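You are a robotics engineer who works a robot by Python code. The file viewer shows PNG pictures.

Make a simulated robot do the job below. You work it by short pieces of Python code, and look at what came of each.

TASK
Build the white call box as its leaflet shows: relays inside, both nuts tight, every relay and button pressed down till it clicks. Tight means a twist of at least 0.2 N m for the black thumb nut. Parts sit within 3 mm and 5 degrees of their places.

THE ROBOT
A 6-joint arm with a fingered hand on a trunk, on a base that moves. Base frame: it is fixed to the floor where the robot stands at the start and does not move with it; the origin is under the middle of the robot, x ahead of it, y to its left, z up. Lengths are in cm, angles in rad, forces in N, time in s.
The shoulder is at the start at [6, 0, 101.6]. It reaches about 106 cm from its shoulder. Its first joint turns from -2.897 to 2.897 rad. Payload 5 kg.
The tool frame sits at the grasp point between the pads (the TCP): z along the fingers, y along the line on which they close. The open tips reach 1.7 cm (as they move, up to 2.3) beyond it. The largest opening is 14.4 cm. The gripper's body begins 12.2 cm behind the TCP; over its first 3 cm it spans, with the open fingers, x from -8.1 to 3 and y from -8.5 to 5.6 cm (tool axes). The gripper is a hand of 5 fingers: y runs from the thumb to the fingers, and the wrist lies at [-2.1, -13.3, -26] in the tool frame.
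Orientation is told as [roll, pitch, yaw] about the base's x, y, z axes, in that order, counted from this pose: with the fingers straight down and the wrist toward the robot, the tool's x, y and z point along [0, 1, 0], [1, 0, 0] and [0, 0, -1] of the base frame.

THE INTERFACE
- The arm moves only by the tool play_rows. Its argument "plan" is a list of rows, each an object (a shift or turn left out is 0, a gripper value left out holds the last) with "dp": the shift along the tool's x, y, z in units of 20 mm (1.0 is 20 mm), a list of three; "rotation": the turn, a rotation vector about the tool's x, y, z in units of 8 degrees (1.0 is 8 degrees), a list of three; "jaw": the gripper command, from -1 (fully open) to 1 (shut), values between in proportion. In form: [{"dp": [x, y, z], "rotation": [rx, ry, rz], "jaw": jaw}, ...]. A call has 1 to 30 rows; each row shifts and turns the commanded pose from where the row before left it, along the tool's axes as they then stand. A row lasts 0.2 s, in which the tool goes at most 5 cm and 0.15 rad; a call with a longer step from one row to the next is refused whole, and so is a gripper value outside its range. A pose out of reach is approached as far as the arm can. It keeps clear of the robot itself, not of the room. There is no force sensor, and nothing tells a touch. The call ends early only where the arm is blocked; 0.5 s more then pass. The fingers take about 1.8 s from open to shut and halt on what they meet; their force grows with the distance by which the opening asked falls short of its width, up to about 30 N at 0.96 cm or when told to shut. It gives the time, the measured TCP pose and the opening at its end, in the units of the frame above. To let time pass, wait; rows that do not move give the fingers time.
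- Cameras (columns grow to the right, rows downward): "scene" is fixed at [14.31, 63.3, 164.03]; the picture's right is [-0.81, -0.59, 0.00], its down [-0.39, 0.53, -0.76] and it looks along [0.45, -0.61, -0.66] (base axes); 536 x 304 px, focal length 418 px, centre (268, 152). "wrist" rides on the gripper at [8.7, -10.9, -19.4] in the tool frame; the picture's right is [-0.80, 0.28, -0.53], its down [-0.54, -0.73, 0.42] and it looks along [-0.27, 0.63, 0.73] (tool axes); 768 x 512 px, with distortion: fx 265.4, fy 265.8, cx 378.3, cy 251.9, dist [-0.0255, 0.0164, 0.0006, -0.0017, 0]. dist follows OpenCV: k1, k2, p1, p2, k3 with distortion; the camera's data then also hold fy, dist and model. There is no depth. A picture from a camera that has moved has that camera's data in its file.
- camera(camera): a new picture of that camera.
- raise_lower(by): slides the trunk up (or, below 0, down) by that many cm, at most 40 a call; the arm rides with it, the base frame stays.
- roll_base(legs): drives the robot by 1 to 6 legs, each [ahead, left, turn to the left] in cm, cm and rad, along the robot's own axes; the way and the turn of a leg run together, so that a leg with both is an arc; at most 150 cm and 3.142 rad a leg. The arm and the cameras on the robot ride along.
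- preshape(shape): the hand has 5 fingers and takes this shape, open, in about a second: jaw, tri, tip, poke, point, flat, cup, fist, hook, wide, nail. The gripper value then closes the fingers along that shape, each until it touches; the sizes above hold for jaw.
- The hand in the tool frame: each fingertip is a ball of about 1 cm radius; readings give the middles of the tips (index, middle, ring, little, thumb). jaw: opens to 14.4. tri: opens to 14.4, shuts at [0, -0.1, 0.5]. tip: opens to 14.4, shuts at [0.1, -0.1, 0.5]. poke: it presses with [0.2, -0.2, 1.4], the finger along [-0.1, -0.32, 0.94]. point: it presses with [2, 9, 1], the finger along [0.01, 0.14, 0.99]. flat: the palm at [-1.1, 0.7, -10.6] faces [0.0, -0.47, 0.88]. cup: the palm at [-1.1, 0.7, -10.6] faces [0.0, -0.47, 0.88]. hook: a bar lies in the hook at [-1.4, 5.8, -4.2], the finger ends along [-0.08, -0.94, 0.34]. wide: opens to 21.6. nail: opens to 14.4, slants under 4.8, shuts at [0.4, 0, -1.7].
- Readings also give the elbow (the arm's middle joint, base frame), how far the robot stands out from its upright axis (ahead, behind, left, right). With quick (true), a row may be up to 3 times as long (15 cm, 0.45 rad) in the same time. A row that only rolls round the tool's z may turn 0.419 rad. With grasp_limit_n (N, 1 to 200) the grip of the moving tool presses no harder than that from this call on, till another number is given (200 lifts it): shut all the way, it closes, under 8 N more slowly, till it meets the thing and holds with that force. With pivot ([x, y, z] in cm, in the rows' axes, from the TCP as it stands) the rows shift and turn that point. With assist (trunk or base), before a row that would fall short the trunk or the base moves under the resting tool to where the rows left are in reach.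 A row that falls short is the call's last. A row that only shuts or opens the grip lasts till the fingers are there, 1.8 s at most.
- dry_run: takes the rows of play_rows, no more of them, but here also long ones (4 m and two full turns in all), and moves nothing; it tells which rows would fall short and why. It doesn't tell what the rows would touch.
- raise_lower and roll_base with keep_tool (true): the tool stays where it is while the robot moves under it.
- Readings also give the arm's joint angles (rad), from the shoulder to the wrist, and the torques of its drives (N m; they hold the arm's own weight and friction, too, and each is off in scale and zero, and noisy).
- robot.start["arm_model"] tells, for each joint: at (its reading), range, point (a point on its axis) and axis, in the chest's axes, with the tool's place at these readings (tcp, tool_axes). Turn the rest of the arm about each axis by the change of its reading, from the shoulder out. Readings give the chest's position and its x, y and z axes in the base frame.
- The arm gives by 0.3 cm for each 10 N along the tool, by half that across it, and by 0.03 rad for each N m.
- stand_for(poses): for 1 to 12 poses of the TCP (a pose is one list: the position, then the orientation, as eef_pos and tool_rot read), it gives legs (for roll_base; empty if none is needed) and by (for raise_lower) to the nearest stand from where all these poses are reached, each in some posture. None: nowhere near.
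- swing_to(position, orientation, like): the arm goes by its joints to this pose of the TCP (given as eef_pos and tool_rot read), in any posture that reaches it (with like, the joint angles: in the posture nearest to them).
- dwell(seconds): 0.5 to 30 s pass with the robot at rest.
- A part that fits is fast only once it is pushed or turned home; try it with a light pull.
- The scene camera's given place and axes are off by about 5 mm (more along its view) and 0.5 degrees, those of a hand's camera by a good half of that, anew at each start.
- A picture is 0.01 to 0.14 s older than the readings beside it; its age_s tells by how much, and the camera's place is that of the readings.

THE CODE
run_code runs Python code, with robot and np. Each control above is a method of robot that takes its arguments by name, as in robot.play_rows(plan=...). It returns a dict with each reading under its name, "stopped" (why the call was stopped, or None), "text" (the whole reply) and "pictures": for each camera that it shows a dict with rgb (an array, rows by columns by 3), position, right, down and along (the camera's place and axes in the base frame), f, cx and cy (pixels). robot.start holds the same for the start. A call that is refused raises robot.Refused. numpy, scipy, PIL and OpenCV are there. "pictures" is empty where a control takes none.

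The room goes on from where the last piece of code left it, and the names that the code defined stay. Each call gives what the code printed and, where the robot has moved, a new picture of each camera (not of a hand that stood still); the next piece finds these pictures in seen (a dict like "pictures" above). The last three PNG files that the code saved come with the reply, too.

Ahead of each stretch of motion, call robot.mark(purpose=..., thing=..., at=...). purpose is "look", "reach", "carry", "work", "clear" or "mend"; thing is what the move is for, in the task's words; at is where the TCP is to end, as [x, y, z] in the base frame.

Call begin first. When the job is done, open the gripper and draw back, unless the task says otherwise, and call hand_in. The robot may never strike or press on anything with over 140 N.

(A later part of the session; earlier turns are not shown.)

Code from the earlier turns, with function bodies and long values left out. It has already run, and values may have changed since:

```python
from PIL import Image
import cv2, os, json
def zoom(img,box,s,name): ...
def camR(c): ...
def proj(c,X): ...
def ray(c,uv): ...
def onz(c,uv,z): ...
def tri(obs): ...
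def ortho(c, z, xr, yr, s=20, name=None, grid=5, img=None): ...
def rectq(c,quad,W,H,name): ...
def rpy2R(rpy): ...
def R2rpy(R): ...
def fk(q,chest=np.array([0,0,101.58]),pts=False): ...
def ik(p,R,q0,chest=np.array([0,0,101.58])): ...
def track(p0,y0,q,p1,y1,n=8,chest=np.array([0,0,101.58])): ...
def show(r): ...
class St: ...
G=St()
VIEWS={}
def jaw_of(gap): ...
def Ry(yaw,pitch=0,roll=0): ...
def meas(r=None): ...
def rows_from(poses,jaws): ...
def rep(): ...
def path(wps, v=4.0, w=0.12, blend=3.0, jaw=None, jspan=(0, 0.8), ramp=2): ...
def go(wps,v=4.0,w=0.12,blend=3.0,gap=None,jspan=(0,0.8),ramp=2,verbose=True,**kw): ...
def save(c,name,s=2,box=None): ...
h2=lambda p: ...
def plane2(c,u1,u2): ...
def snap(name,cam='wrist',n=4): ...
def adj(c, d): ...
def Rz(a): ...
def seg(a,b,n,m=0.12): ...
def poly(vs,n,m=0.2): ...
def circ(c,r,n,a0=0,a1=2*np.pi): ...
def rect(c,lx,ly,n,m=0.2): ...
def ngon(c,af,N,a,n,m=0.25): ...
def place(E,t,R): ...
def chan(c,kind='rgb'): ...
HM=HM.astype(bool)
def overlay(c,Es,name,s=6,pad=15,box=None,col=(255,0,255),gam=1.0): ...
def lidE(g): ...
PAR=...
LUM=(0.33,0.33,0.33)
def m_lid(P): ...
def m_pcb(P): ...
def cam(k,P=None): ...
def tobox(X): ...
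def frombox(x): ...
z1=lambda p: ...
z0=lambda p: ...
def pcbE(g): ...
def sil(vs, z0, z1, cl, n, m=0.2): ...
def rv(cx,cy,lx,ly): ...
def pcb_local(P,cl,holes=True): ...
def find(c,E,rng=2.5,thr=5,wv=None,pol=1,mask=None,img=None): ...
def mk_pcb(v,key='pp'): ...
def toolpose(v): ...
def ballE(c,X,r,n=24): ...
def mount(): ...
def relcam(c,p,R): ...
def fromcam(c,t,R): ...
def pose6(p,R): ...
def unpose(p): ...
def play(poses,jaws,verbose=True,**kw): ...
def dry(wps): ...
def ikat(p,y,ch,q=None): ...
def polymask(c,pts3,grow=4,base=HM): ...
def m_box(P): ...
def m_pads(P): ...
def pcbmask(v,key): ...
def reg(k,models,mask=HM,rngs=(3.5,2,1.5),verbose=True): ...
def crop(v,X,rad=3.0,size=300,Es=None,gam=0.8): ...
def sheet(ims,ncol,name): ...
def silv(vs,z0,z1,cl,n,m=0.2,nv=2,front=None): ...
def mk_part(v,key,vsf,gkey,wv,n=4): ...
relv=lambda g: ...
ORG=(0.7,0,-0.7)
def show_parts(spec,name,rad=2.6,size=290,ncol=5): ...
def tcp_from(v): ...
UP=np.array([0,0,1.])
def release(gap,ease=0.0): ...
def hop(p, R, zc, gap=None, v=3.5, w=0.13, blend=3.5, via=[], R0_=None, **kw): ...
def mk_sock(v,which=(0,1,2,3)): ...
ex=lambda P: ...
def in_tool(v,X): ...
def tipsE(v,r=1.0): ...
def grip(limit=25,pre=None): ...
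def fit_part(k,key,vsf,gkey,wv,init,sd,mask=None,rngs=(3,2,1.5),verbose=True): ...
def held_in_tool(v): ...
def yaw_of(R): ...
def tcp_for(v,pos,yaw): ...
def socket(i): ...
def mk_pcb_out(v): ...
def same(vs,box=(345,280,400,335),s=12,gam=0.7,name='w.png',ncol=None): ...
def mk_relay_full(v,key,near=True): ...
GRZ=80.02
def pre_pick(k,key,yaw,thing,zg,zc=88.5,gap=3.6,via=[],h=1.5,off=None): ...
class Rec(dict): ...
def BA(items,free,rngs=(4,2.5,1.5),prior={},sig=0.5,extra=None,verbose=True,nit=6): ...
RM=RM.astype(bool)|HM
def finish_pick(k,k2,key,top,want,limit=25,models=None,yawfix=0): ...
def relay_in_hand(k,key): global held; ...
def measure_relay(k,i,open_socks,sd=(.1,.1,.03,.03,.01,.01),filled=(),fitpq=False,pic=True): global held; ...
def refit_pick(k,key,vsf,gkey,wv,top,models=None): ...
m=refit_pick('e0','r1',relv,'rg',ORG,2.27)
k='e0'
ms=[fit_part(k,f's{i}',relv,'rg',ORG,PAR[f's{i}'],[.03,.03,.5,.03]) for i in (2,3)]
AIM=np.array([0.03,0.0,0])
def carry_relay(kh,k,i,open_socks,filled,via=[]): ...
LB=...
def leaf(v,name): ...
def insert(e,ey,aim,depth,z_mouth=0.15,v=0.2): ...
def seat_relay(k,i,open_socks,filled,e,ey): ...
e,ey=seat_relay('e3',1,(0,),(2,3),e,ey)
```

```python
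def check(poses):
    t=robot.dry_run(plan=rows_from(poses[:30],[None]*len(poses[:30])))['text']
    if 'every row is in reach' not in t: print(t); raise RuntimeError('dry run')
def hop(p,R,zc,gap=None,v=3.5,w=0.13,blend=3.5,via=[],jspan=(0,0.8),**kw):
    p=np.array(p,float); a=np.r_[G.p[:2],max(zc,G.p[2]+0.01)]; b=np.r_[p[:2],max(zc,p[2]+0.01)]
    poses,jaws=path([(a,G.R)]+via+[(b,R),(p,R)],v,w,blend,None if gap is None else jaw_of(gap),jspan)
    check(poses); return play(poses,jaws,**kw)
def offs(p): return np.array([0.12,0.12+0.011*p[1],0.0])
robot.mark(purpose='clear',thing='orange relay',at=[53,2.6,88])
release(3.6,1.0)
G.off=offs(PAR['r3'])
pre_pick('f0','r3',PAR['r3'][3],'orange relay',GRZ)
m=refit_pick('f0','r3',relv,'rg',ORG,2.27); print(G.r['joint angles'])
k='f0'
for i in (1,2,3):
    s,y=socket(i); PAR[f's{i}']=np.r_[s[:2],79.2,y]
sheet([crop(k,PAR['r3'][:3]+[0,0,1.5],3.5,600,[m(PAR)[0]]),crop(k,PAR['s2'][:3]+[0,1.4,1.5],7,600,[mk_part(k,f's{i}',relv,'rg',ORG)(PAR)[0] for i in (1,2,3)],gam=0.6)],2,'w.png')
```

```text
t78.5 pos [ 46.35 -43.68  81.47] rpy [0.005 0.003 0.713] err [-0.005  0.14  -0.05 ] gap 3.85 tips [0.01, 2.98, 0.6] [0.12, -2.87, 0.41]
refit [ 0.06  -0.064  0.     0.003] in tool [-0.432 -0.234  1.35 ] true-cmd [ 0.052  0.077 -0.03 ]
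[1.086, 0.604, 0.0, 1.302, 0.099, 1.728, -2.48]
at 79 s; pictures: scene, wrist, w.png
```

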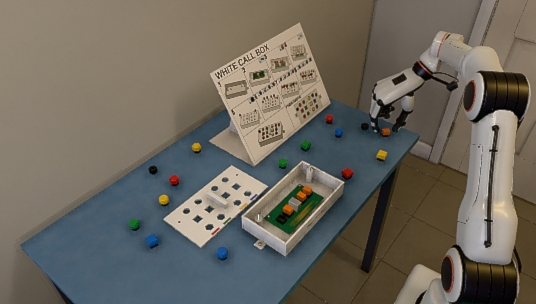

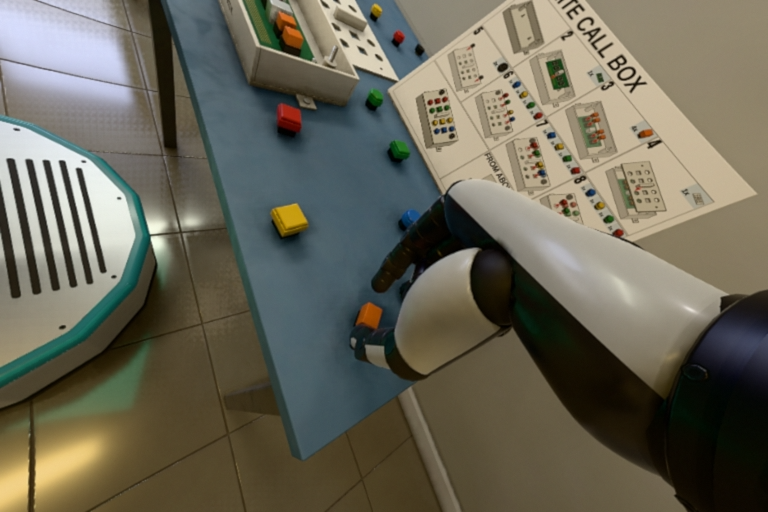

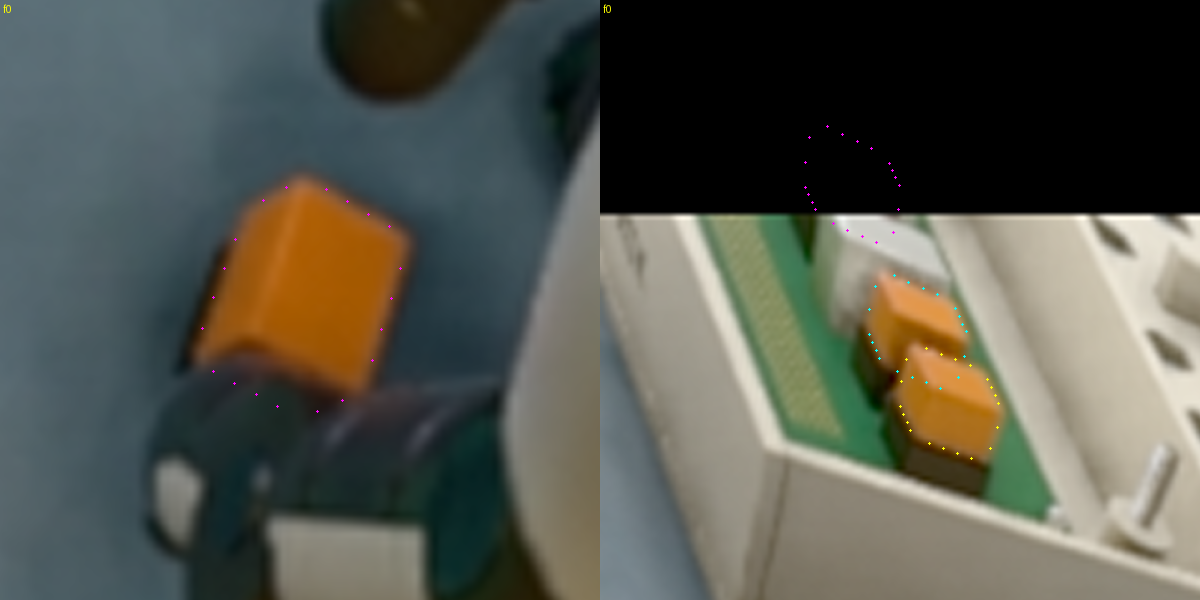

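```python
def offs(p): return np.array([0.12,0.08,0.0])
finish_pick('f0','f1','r3',2.27,(0.03,0.08,-0.15))
relay_in_hand('f1','r3')
e,ey=carry_relay('f1','f2',0,(),(1,2,3))
```

```text
t81.1 pos [ 46.27 -44.37  79.99] rpy [0.005 0.003 0.713] err [-0.145  0.002 -0.029] gap 1.63 tips [0.09, 1.58, 0.49] [0.08, -1.94, 0.45]
f1/relay n26 0.11
h [ 46.4745 -44.2874  77.8695   0.7692   0.0043  -0.0007] sd [0.02  0.018 0.01  0.017 0.009 0.01 ]
shift along/across [-0.07  -0.028  0.001] top in tool [-0.039  0.07  -0.088]
t86.3 pos [53.15  5.28 82.71] rpy [-0.002  0.003 -0.102] err [ 0.161 -0.032 -0.049] gap 1.61 tips [0.09, 1.58, 0.49] [0.07, -2.02, 0.38]
board moved [-0.02   0.024 -0.    -0.005]
moved in hand [ 0.009  0.057  0.004 -0.02   0.003 -0.001]
relay-socket [ 0.181 -0.138  0.39 ] yaw -0.015 true-cmd [ 0.238 -0.006 -0.084] torq [-0.34, -13.35, -0.16, -17.21, -0.44, -2.16, 0.03]
at 86 s; pictures: scene, wrist, w2.png, w.png
```

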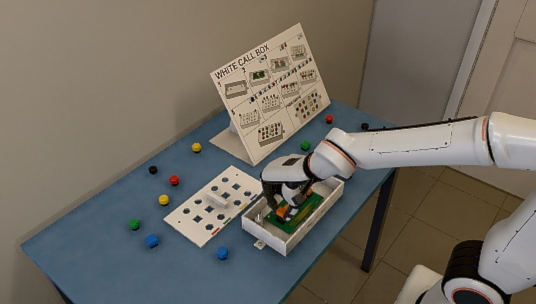

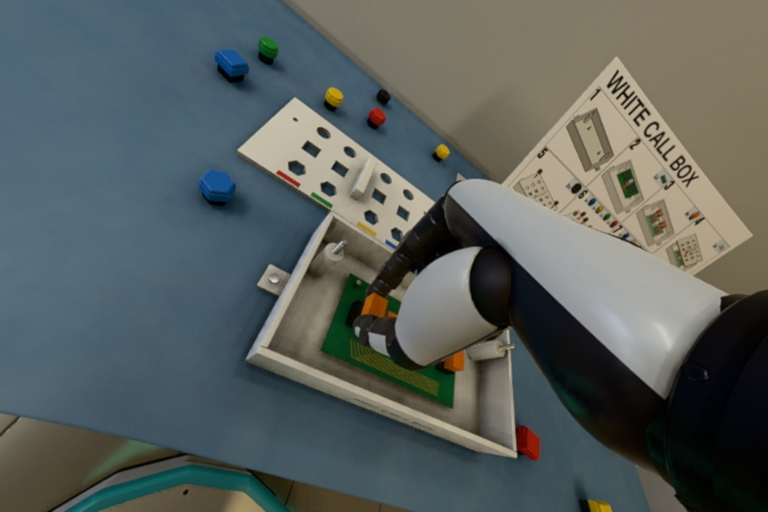

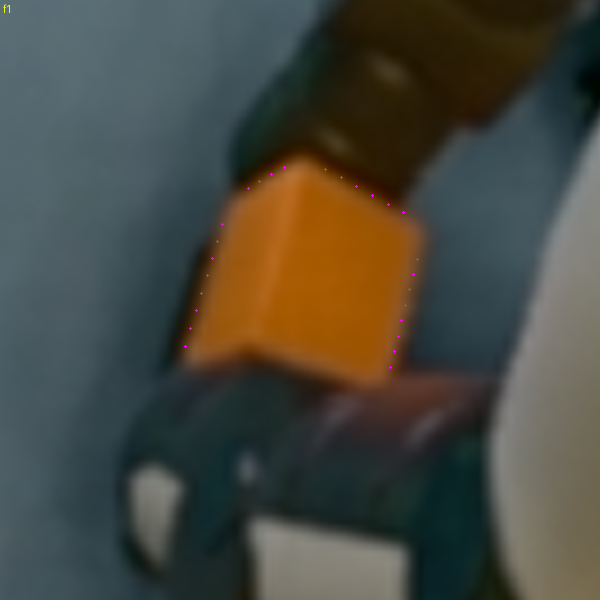

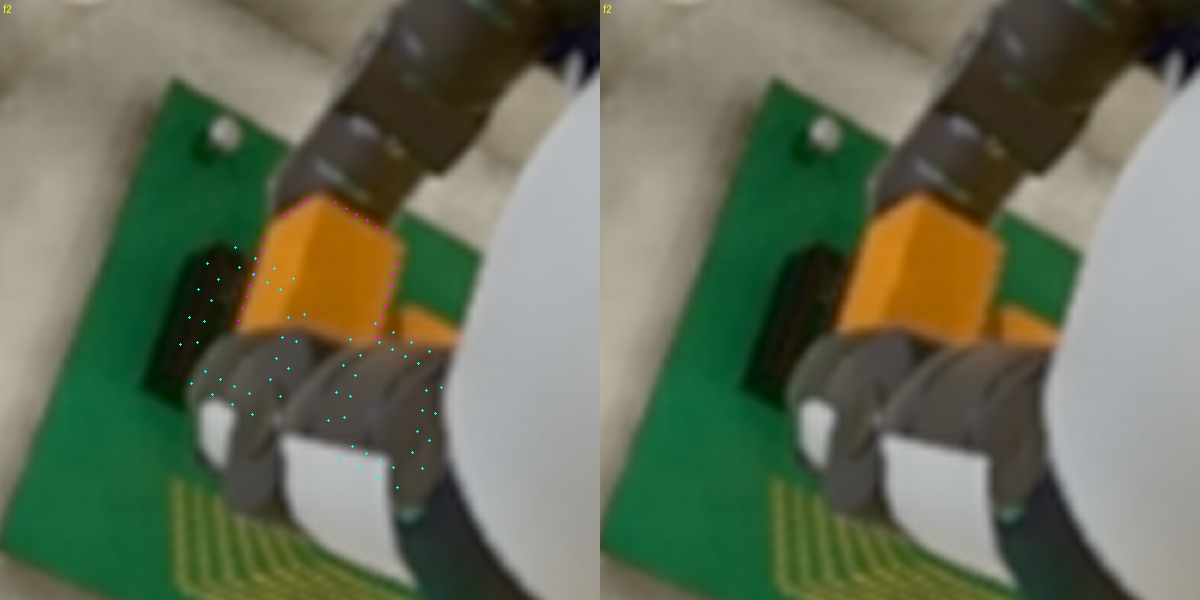

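```python
e,ey=seat_relay('f3',0,(),(1,2,3),e+[0,0.01,0],ey-0.002)
```

```text
t87.6 pos [52.96  5.41 82.22] rpy [-0.004  0.003 -0.087] err [ 0.121 -0.03   0.351] gap 1.58 tips [0.09, 1.58, 0.49] [0.05, -1.83, 0.48]
moved in hand [ 0.051  0.041  0.009 -0.012  0.004  0.001]
relay-socket [-0.001 -0.006 -0.059] yaw 0.006 true-cmd [0.152 0.012 0.352] torq [-0.87, -9.58, -0.16, -13.55, -0.09, -1.62, -0.08]
NOT IN
at 88 s; pictures: scene, wrist
```

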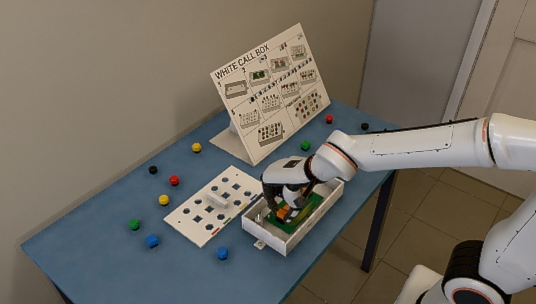

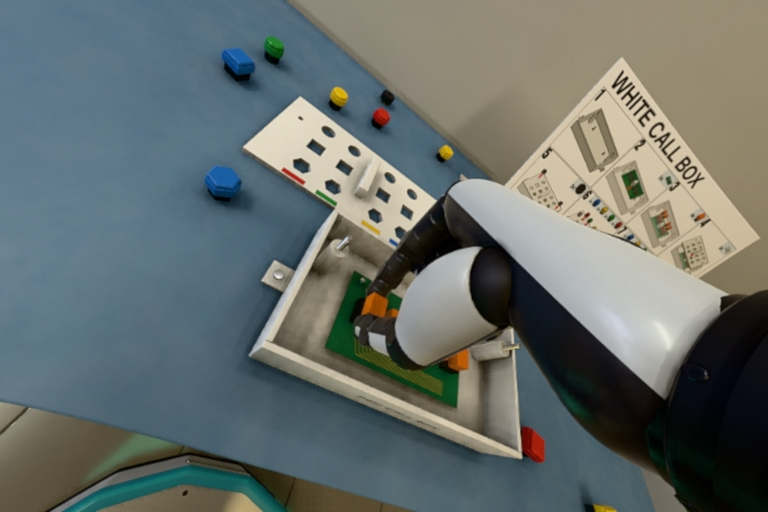

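```python
R=Rz(0.015)@G.R; p=G.p.copy()
play([(p+[0.04,-0.02,0.15],R),(p+[0.10,-0.05,0.15],R),(p+[0.10,-0.05,0.0],R)],[None]*3)
e,ey=measure_relay('f4',0,(),filled=(1,2,3))
```

```text
t88.4 pos [53.2   5.29 82.03] rpy [-0.005  0.    -0.072] err [ 0.261 -0.1    0.161] gap 1.63 tips [0.06, 1.6, 0.64] [0.05, -1.83, 0.48]
moved in hand [ 0.053  0.063  0.01  -0.015  0.005  0.   ]
relay-socket [ 0.189 -0.05  -0.323] yaw 0.019 true-cmd [ 0.24  -0.004  0.086] torq [0.14, -11.4, -0.22, -14.98, -0.31, -1.78, -0.02]
at 88 s; pictures: scene, wrist, w.png
```

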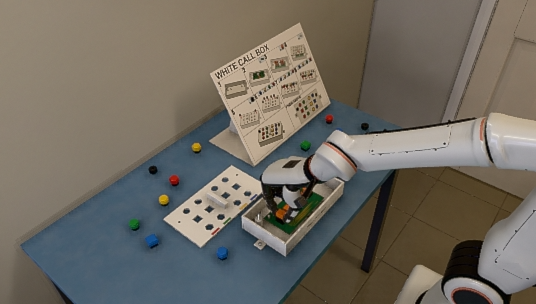

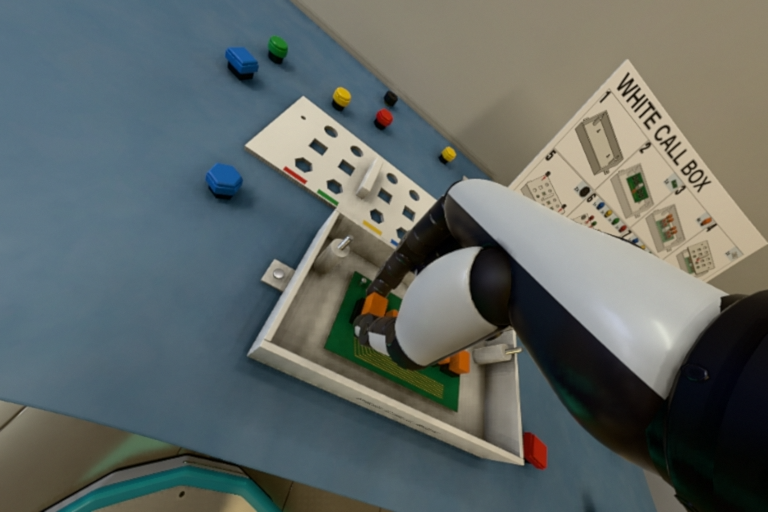

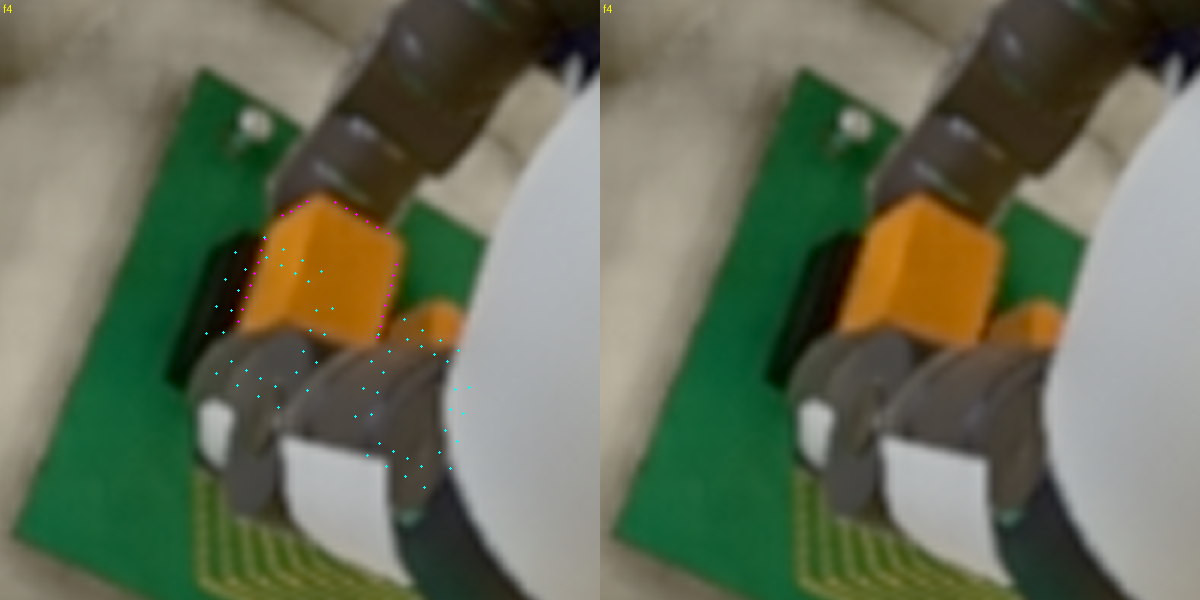

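```python
go([(G.p+[-0.14,0.03,-1.65],G.R)],v=0.35,ramp=0)
e,ey=measure_relay('f5',0,(),filled=(1,2,3))
PAR['rib']=np.array([0,0,6.8,1.1,1.9])
def m_rib(P):
    cx,cy,l,w,h=P['rib']; return place(rect((cx,cy,h),l,w,6),P['lp'][:3],Rz(P['lp'][3])),0,LUM
rvs=('a0','a1','a2','c0','c2','b3','d0','b4')
def ribsheet(): sheet([crop(v,PAR['lp'][:3]+[0,0,1],5,375,m_rib(PAR)[0],gam=1.5) for v in rvs],4,'w2.png')
BA([(v,m_rib,HM) for v in rvs],['rib'],(2.5,1.5,1.2),prior={'rib':(PAR['rib'].copy(),np.full(5,0.5))}); ribsheet()
```

```text
t89.6 pos [53.08  5.25 81.21] rpy [-0.001 -0.011 -0.071] err [ 0.281 -0.17   0.991] gap 1.63 tips [0.08, 1.66, 0.45] [0.16, -1.87, 0.32]
moved in hand [ 0.164  0.039  0.019 -0.008  0.007  0.003]
relay-socket [ 0.248 -0.097 -1.116] yaw 0.027 true-cmd [ 0.31  -0.059  0.933] torq [0.69, -5.99, 0.34, -7.18, -0.31, 0.11, -0.23]
a0/m_rib n17 0.08 | a1/m_rib n23 0.07 | a2/m_rib n23 0.21 | c0/m_rib n14 0.12 | c2/m_rib n18 0.11 | b3/m_rib n18 0.06 | d0/m_rib n19 0.26 | b4/m_rib n18 0.12
rib [-0.0582  0.0379  6.9016  1.1317  1.9078] sd [0.016 0.009 0.025 0.015 0.015]
at 90 s; pictures: scene, wrist, w.png, w2.png
```

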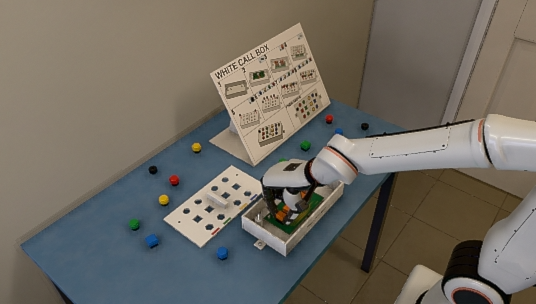

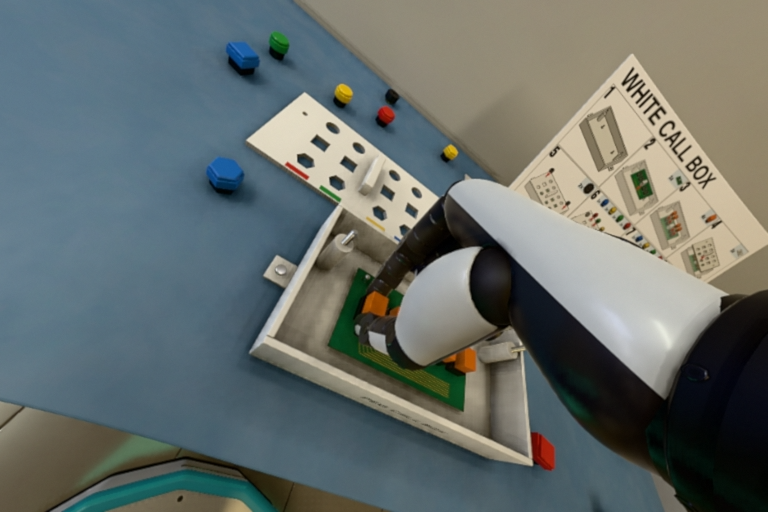

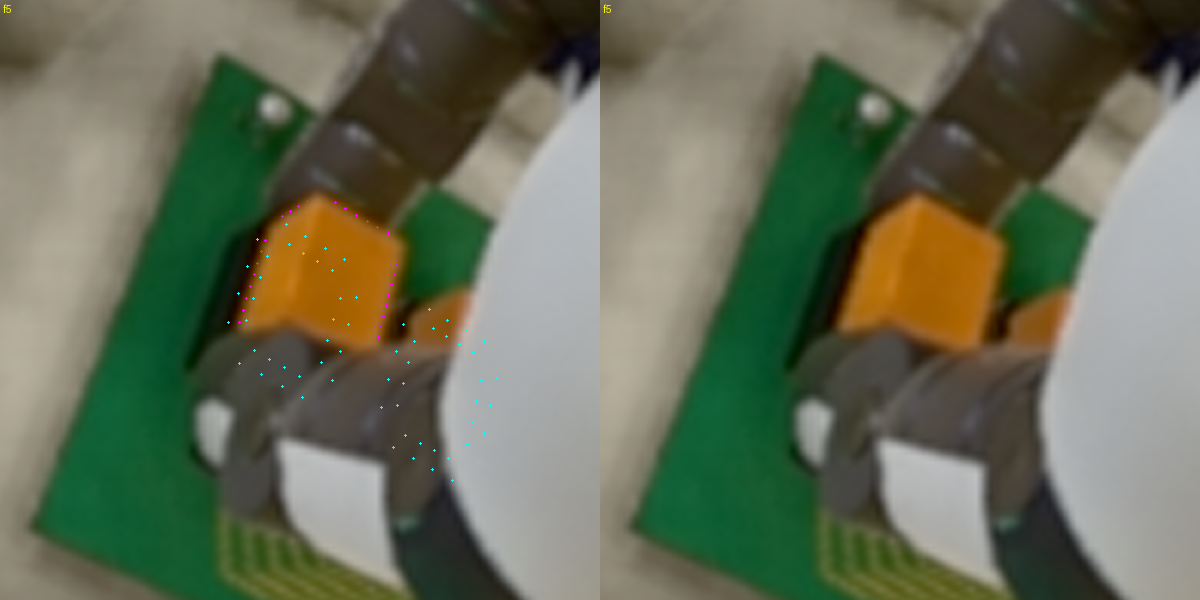

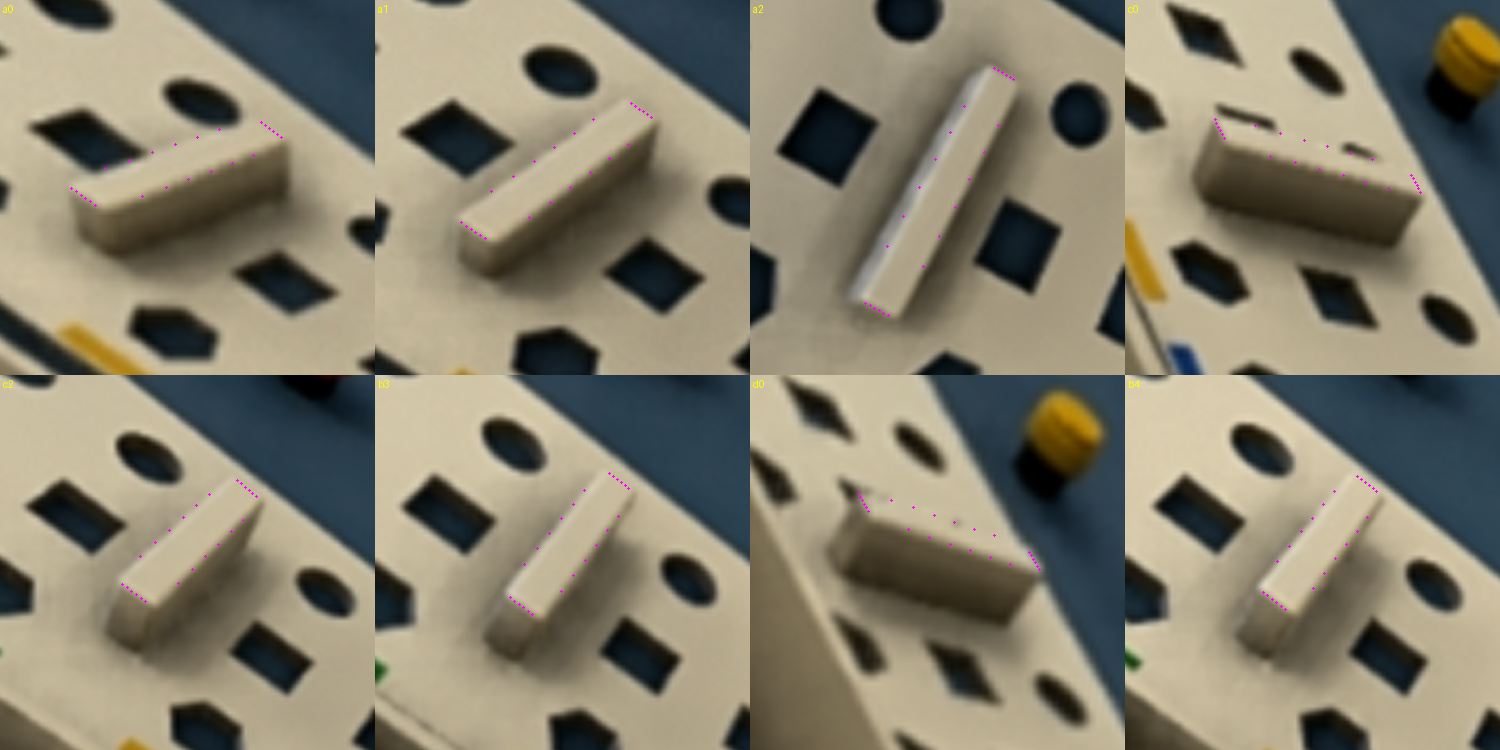

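```python
robot.mark(purpose='clear',thing='orange relay',at=[53.1,5.3,87])
release(3.6,0.95)
robot.mark(purpose='reach',thing='lid',at=[71.2,9.8,80.0])
go([((G.p[0],G.p[1],88),G.R),((61,7.2,88.5),Ry(-0.0486))],gap=7.5,jspan=(0.35,1.0),blend=3)
k='g0'; snap(k); reg(k,[m_lid,m_box])
cube=np.array([(x,y,z) for x,y in rv(0,0,2.1,1.6) for z in (0,2.3)])
BA([(k,mk_pcb_out(k),HM)],['pq'],(2,1.3),prior={'pq':(PAR['pq'].copy(),np.array([.1,.1,.001,.01]))}); print(tobox(PAR['pq'][:3]))
ms=[]
for i in range(4):
    s,y=socket(i); ms.append(fit_part(k,f's{i}',relv,'rg',ORG,np.r_[s[:2],79.2,y],[.02,.02,.5,.03],mask=HM,verbose=False)); print(i,PAR[f's{i}']-np.r_[s,y])
sheet([crop(k,PAR['pq'][:3]+[0,0,1.5],9,1000,[x(PAR)[0] for x in ms],gam=0.6)],1,'w.png')
```

```text
t93.0 pos [61.13  7.03 88.53] rpy [-0.004  0.001 -0.056] err [ 0.13 -0.17  0.03] gap 7.15 tips [-0.06, 4.75, 0.58] [0.01, -4.94, 0.42]
g0/m_lid n200 0.09 | g0/m_box n86 0.17
v_g0 [ 0.0349 -0.054   0.0209  0.0001 -0.0009 -0.0014] sd [0.031 0.029 0.013 0.001 0.001 0.   ]
g0/pcbo n40 0.12
pq [52.8374 -0.3452 78.9522 -0.0479] sd [0.008 0.016 0.001 0.002]
[-0.056  0.021 -3.473]
0 [ 0.019  0.008 -0.799  0.016]
1 [ 0.002  0.004 -0.912 -0.009]
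2 [-0.001  0.002 -0.891 -0.021]
3 [ 0.015  0.002 -0.935  0.003]
at 93 s; pictures: scene, wrist, w.png
```

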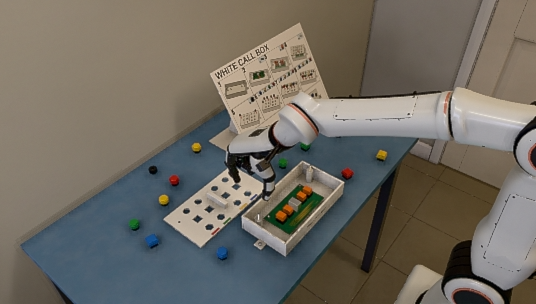

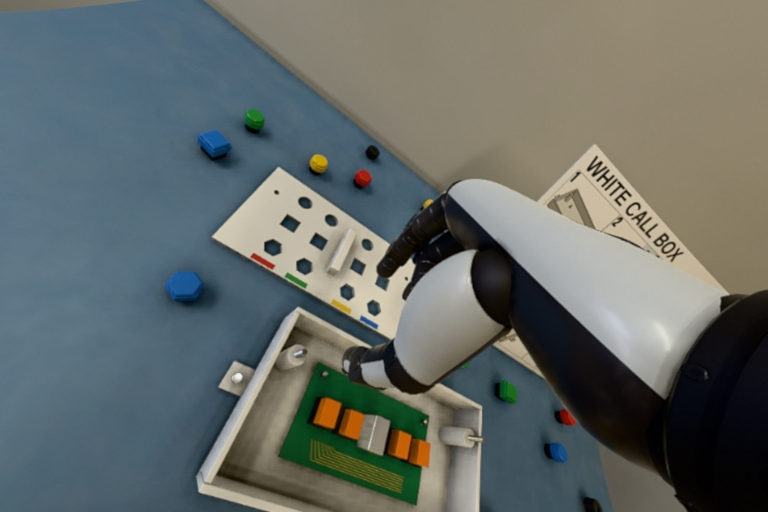

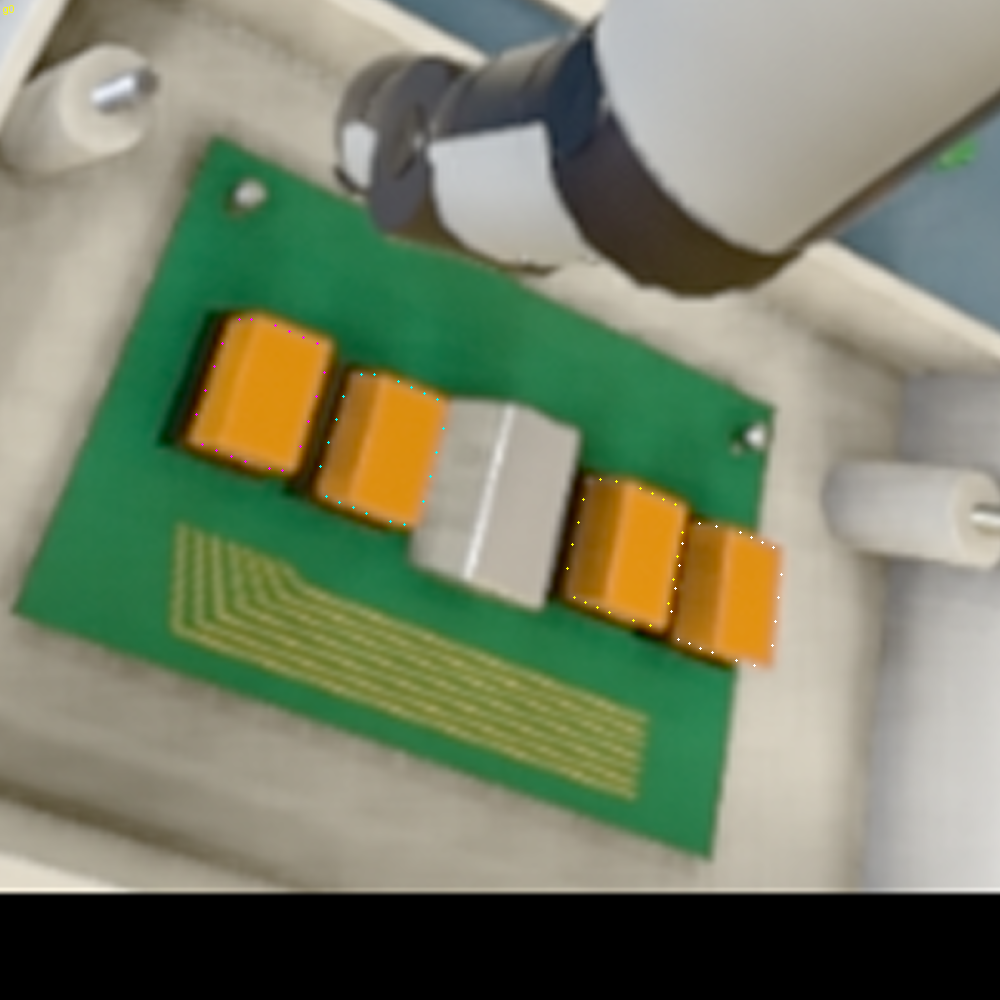

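```python
for i,v in zip(range(4),('f5','e3b','d5','c7')):
    s,y=socket(i); key=f's{i}'
    sd=BA([('g0',mk_part('g0',key,relv,'rg',ORG),HM),(v,mk_relay_full(v,key,False),None)],[key],(2.5,1.5,1.2),verbose=False); print(i,PAR[key]-np.r_[s,y],sd)
    if i>0:
        sd=BA([('g0',mk_part('g0',key,relv,'rg',ORG),HM),('f5',mk_part('f5',key,relv,'rg',ORG),RM)],[key],(1.5,1.2),verbose=False); print('   with f5',PAR[key]-np.r_[s,y],sd)
sc=snap('sc1','scene',8)
_cam=cam
def cam(k,P=None):
    P=P or PAR
    if 'dist' not in VIEWS[k]: return adj(VIEWS[k],P['v_s0'])
    return adj(VIEWS[k],P['MC']+P.get('v_'+k,0))
PAR['v_s0']=np.zeros(6)
BA([('s0',m_lid,None),('s0',m_box,None),('s0',mk_pcb('s0'),None)]+[('s0',mk_part('s0',f'r{i}',relv,'rg',ORG),None) for i in range(0)],['v_s0'],(4,3,2,1.3),prior={'v_s0':(np.zeros(6),np.array([.7,.7,1.2,.01,.01,.01]))})
ms=[]
for i in range(4):
    s,y=socket(i); ms.append(fit_part('sc1',f'q{i}',relv,'rg',ORG,np.r_[s[:2],79.2,y],[.01,.01,.5,.01],verbose=False,rngs=(1.5,1.2))); print(i,PAR[f'q{i}']-np.r_[s,y])
sheet([crop('sc1',PAR['pq'][:3]+[0,0,1.5],8,750,[x(PAR)[0] for x in ms],gam=0.6),crop('sc1',PAR['pq'][:3]+[0,0,1.5],8,750,gam=0.6)],2,'w.png')
```

```text
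0 [ 0.028  0.041 -0.761  0.013] [0.018 0.022 0.044 0.02 ]
1 [ 0.004  0.019 -0.878 -0.032] [0.019 0.025 0.047 0.019]
   with f5 [-0.068  0.461 -0.044  0.02 ] [0.027 0.149 0.279 0.027]
2 [ 0.004  0.016 -0.858 -0.037] [0.02  0.025 0.042 0.02 ]
   with f5 [-0.069  0.766  0.128 -0.015] [0.028 0.227 0.302 0.03 ]
3 [ 0.053 -0.015 -0.903 -0.009] [0.018 0.023 0.042 0.019]
   with f5 [ 0.037  0.118 -0.824 -0.011] [0.023 0.118 0.128 0.029]
s0/m_lid n256 0.15 | s0/m_box n157 0.15 | s0/pcb n131 0.11
v_s0 [-0.1126 -0.014   0.6235 -0.009  -0.0019  0.0061] sd [0.183 0.189 0.074 0.002 0.002 0.   ]
0 [ 0.001  0.001 -0.816  0.   ]
1 [ 0.    0.   -0.84  0.  ]
2 [-0.    -0.    -0.796 -0.   ]
3 [ 0.001  0.    -0.99   0.   ]
at 93 s; pictures: w.png
```

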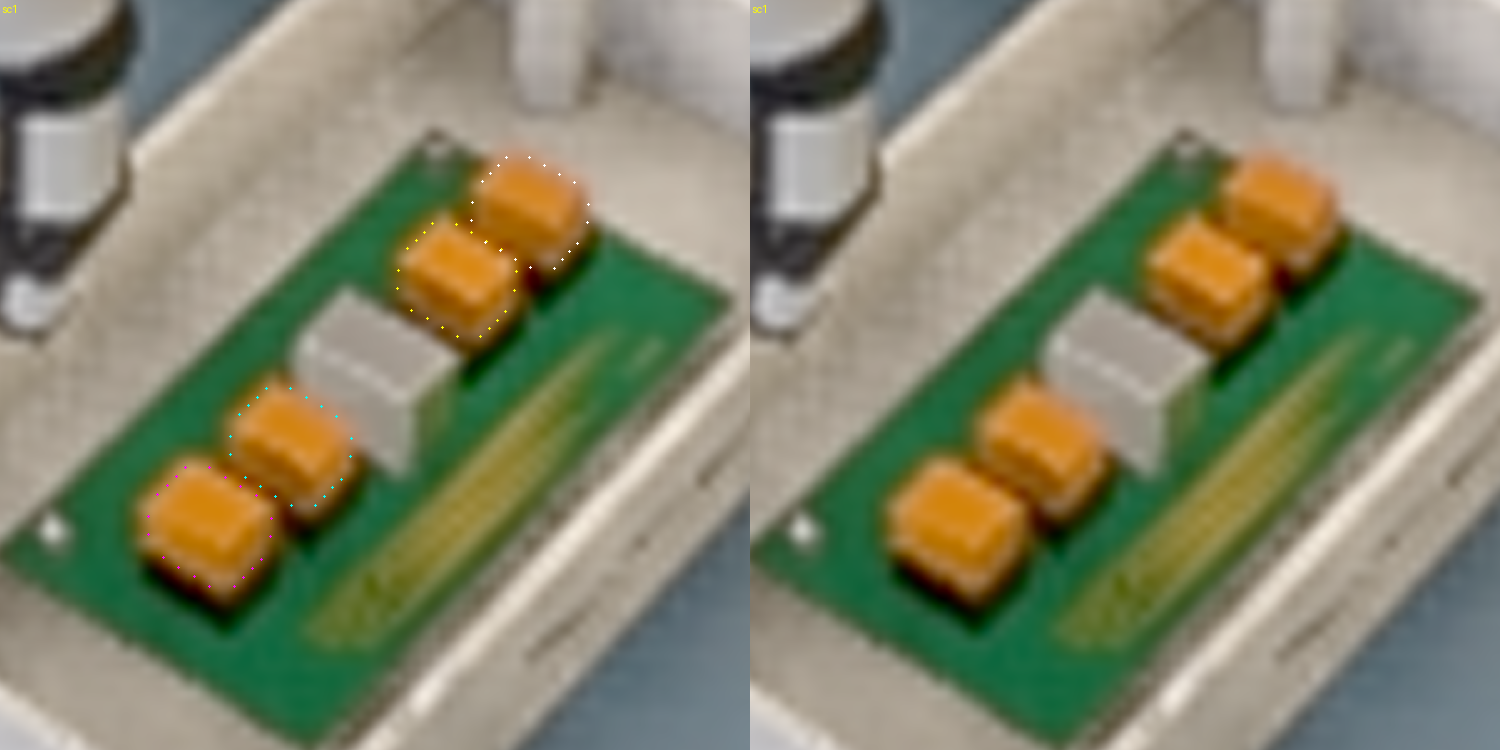

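```python
sc=snap('sc1','scene',24)
def patch(v,X,h=1.5,s=20):
    a=np.arange(-h,h,1/s); U,V=np.meshgrid(a,a,indexing='ij'); pts=np.stack([U,V,0*U],-1)@Rz(PAR['pq'][3]).T+X
    uv=proj(cam(v),pts).astype(np.float32); return cv2.remap(VIEWS[v]['fl'],uv[...,0],uv[...,1],cv2.INTER_CUBIC)
tops=[socket(i)[0]+[0,0,1.38] for i in range(4)]
for v in ('sc1','g0'):
    ps=[patch(v,X) for X in tops]
    for i,p in enumerate(ps):
        w=np.clip(p[...,0]-0.6*p[...,2]-0.86*np.percentile(p[...,0]-0.6*p[...,2],95),0,None); a=np.arange(-1.5,1.5,0.05)
        print(v,i,'top centroid',round((w.sum(1)@a)/w.sum(),3),round((w.sum(0)@a)/w.sum(),3),'dir',((tops[i]-cam(v)['position'])/(cam(v)['position'][2]-tops[i][2]))[:2])
    Image.fromarray(np.hstack([p[::-1,::-1] for p in ps]).clip(0,255).astype(np.uint8)).resize((1440,360),Image.BICUBIC).save(f'p_{v}.png')
```

```text
sc1 0 top centroid -0.009 0.061 dir [ 0.468 -0.7  ]
sc1 1 top centroid -0.114 0.093 dir [ 0.466 -0.734]
sc1 2 top centroid -0.13 0.011 dir [ 0.463 -0.807]
sc1 3 top centroid -0.08 0.192 dir [ 0.461 -0.841]
g0 0 top centroid 0.031 0.066 dir [ 0.093 -0.43 ]
g0 1 top centroid -0.043 0.061 dir [ 0.088 -0.536]
g0 2 top centroid -0.036 0.035 dir [ 0.077 -0.764]
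g0 3 top centroid -0.045 0.09 dir [ 0.072 -0.87 ]
at 93 s; pictures: p_sc1.png, p_g0.png
```

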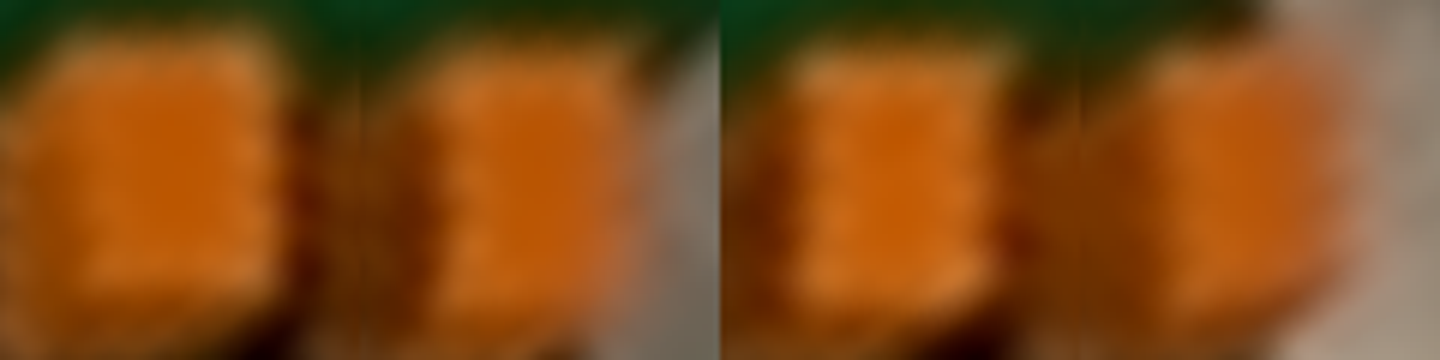

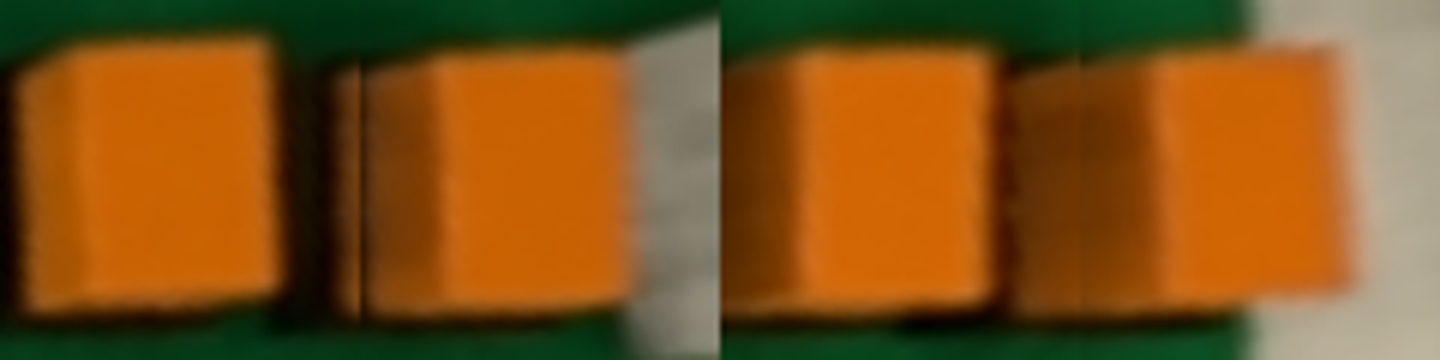

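```python
lp=PAR['lp']; pg=np.array([lp[0],lp[1],lp[2]+1.85])
go([((pg[0]-0.1,pg[1],86),Ry(lp[3])),(pg+[-0.1,0,1.8],Ry(lp[3]))],gap=8.8,jspan=(0,0.5),blend=3,v=3)
k='g1'; snap(k); reg(k,[m_lid,m_box]); print('rib top in tool',in_tool(k,lp[:3]+[0,0,2.0]),R2rpy(tcp_from(k)[1]),'true-cmd',tcp_from(k)[0]-G.p)
overlay(cam(k),[m_lid(PAR)[0],m_rib(PAR)[0],tipsE(k)],'w.png',s=7,gam=1);
```

```text
t95.4 pos [71.07  9.51 81.81] rpy [-0.004  0.    -0.056] err [-0.042 -0.271 -0.088] gap 8.82 tips [-0.02, 5.42, 0.62] [0.01, -5.44, 0.38]
g1/m_lid n170 0.16 | g1/m_box n28 0.28
v_g1 [ 0.0133 -0.049   0.1002  0.0011  0.0004 -0.    ] sd [0.027 0.03  0.013 0.001 0.001 0.001]
rib top in tool [0.105 0.032 1.468] [-0.003 -0.001 -0.055] true-cmd [ 0.062 -0.099 -0.182]
at 95 s; pictures: scene, wrist, w.png
```

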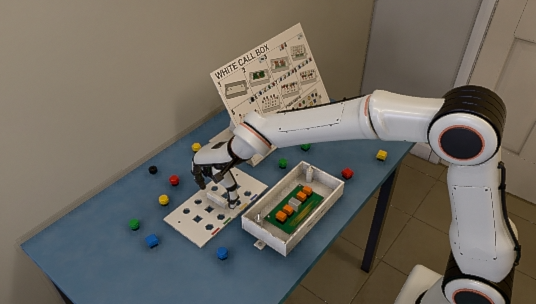

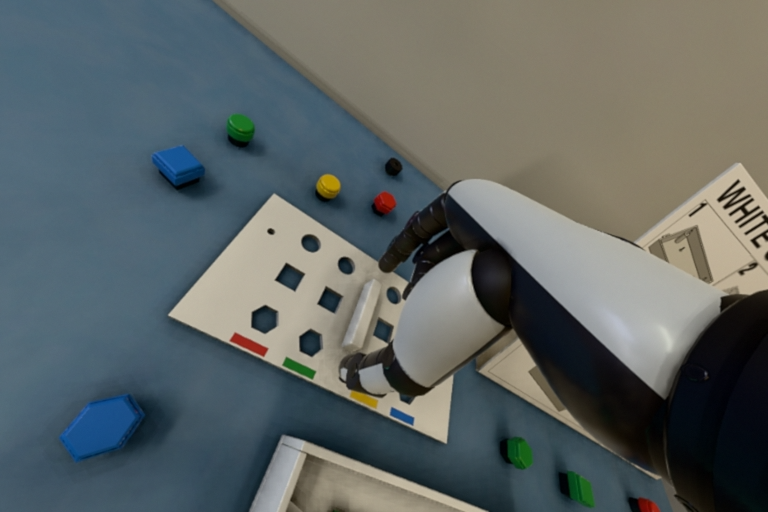

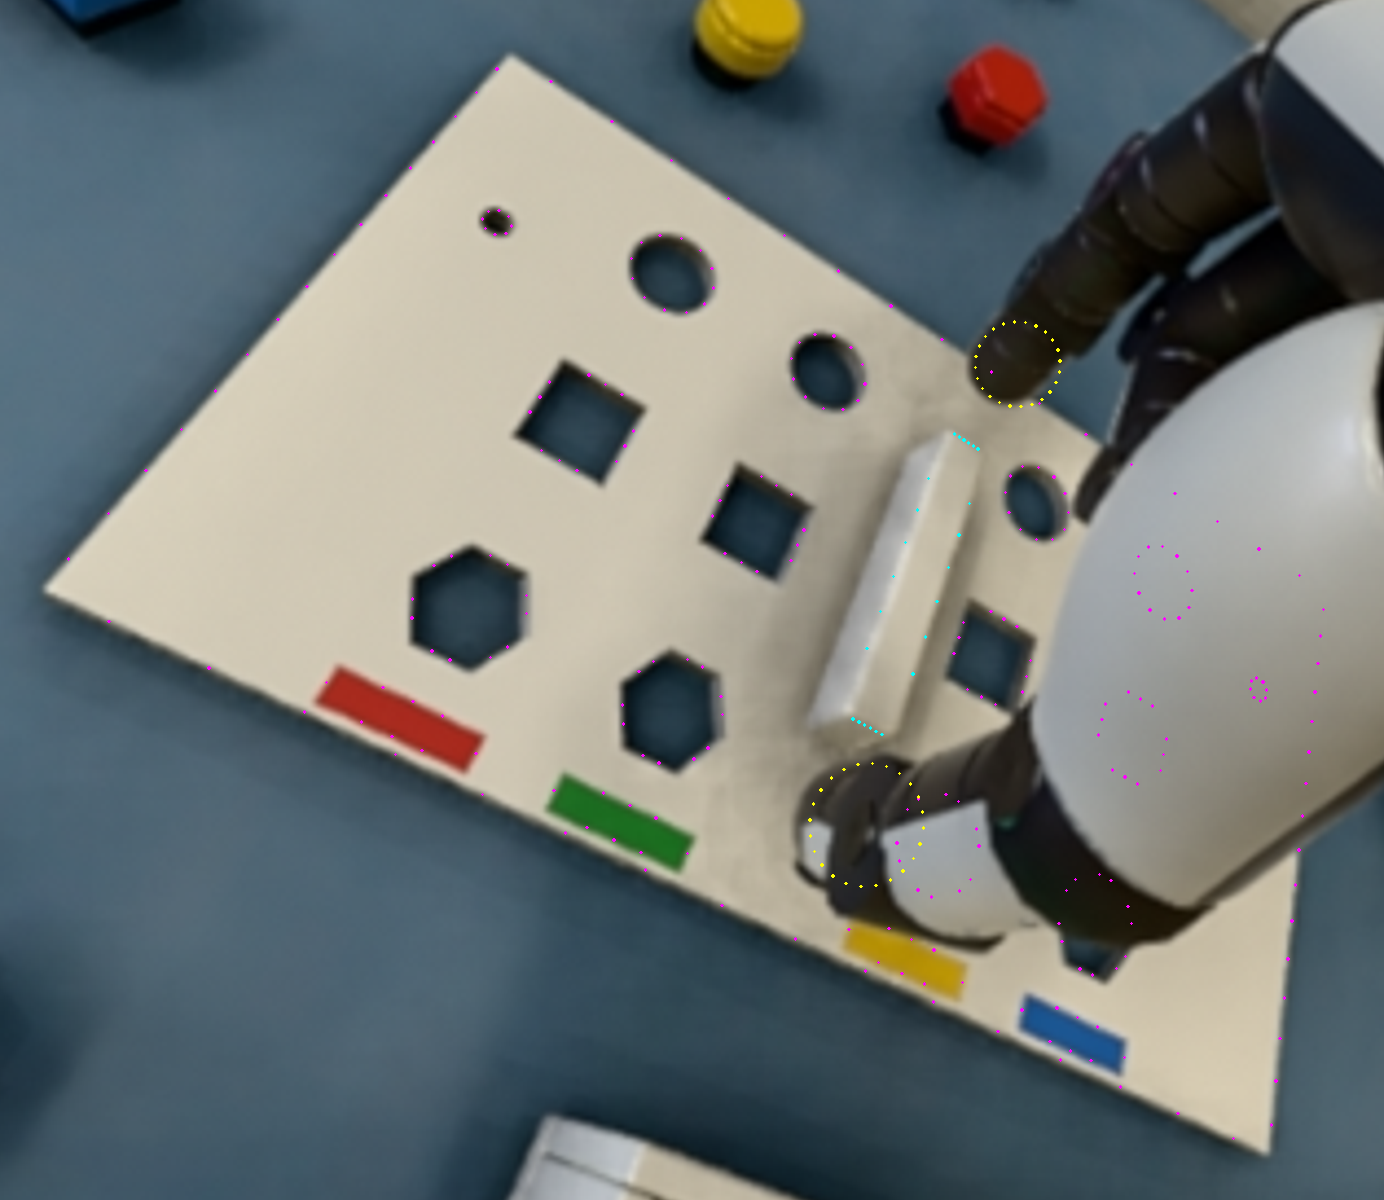

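```python
G.R=Rz(-0.005)@G.R
k='g1'; d=in_tool(k,lp[:3]+[0,0,2.0])-np.array([0.03,0.0,-0.22]); p,R=tcp_from(k)
ps,js=path([(G.p+R@d,Ry(lp[3]))],v=0.8,ramp=0); play(ps+[ps[-1]],js+[1.0],grasp_limit_n=25)
k='g2'; snap(k); PAR['v_'+k]=np.zeros(6)
BT={'red_r':(64.7,-40.2),'grn_r':(82.8,28.6),'yel_r':(82.8,18.4),'blu_r':(58.7,-35.0),'red_s':(47.4,-19.8),'grn_s':(64.0,-23.3),'yel_s':(42.9,-33.0),'blu_s':(75.0,29.0),'red_h':(86.0,11.4),'grn_h':(65.0,-12.5),'yel_h':(90.3,-2.6),'blu_h':(58.8,21.6),'nutA':(94.2,11.6),'nutB':(53.3,-43.6)}
def visible(v,X,m=14):
    c=cam(v); X=np.array(X,float); q=camR(c)@(X-c['position'])
    if q[2]<5 or abs(q[0]/q[2])>1.5 or abs(q[1]/q[2])>1.0: return False
    u,w=proj(c,X); return m<u<768-m and m<w<512-m and not HM[max(0,int(w)-m):int(w)+m,max(0,int(u)-m):int(u)+m].any()
GOOD=['w0','a0','a1','a2','a3','a4','b1','b3','c0','c2','d0','e0','e2','f0','f2','g0','g1']
VIS={n:sorted([v for v in GOOD if visible(v,(*p,79.5))],key=lambda v:np.linalg.norm(cam(v)['position']-[*p,79.5])) for n,p in BT.items()}
print(VIS)
sheet([crop(v,(*BT[n],79.3),2.6,250) for n in list(BT)[:7] for v in (VIS[n]*6)[:6]][:30],6,'w.png')
sheet([crop(v,(*BT[n],79.3),2.6,250) for n in list(BT)[5:10] for v in (VIS[n]*6)[:6]],6,'w2.png')
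sheet([crop(v,(*BT[n],79.3),2.6,250,gam=0.6) for n in list(BT)[10:] for v in (VIS[n]*6)[:6]],6,'s.png')
```

```text
t97.1 pos [71.3   9.73 80.35] rpy [-0.005 -0.001 -0.048] err [ 0.151 -0.12   0.14 ] gap 7.83 tips [0.0, 4.84, 0.6] [-0.02, -4.93, 0.4]
{'red_r': ['c0'], 'grn_r': ['a4', 'a3', 'g1', 'a2', 'g0', 'b1', 'f2', 'e2', 'b3', 'a1', 'c0', 'd0'], 'yel_r': ['a4', 'g1', 'a3', 'a2', 'g0', 'b1', 'f2', 'e2', 'b3', 'c2', 'a1', 'c0', 'd0', 'a0', 'w0'], 'blu_r': ['c0', 'a0', 'b1', 'w0', 'g0'], 'red_s': ['c0', 'e0', 'd0', 'c2', 'f0', 'b3', 'a1', 'e2', 'f2', 'a0', 'w0'], 'grn_s': ['e0', 'f0', 'g1', 'b1', 'g0', 'a0', 'w0'], 'yel_s': ['f0', 'c2', 'a0', 'w0'], 'blu_s': ['g1', 'a2', 'g0', 'f2', 'b1', 'e2', 'b3', 'a1', 'd0'], 'red_h': ['g1', 'a4', 'a3', 'a2', 'g0', 'b1', 'f2', 'e2', 'b3', 'c2', 'a1', 'c0', 'd0', 'a0', 'f0', 'w0'], 'grn_h': ['e0', 'g1', 'a1', 'a2', 'f0', 'a0', 'w0'], 'yel_h': ['a4', 'a3', 'e0', 'c0', 'c2', 'b3', 'e2', 'f2', 'a1', 'd0', 'f0', 'a0', 'w0'], 'blu_h': ['g1', 'f2', 'e2', 'g0', 'b3', 'b1', 'a2', 'c2', 'a1', 'd0', 'w0'], 'nutA': ['a4', 'g1', 'a2', 'g0', 'b1', 'f2', 'e2', 'b3', 'c2', 'a1', 'c0', 'd0', 'a0', 'f0', 'w0'], 'nutB': ['e0', 'd0', 'a1', 'b1']}
at 97 s; pictures: scene, wrist, w.png, w2.png, s.png
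```

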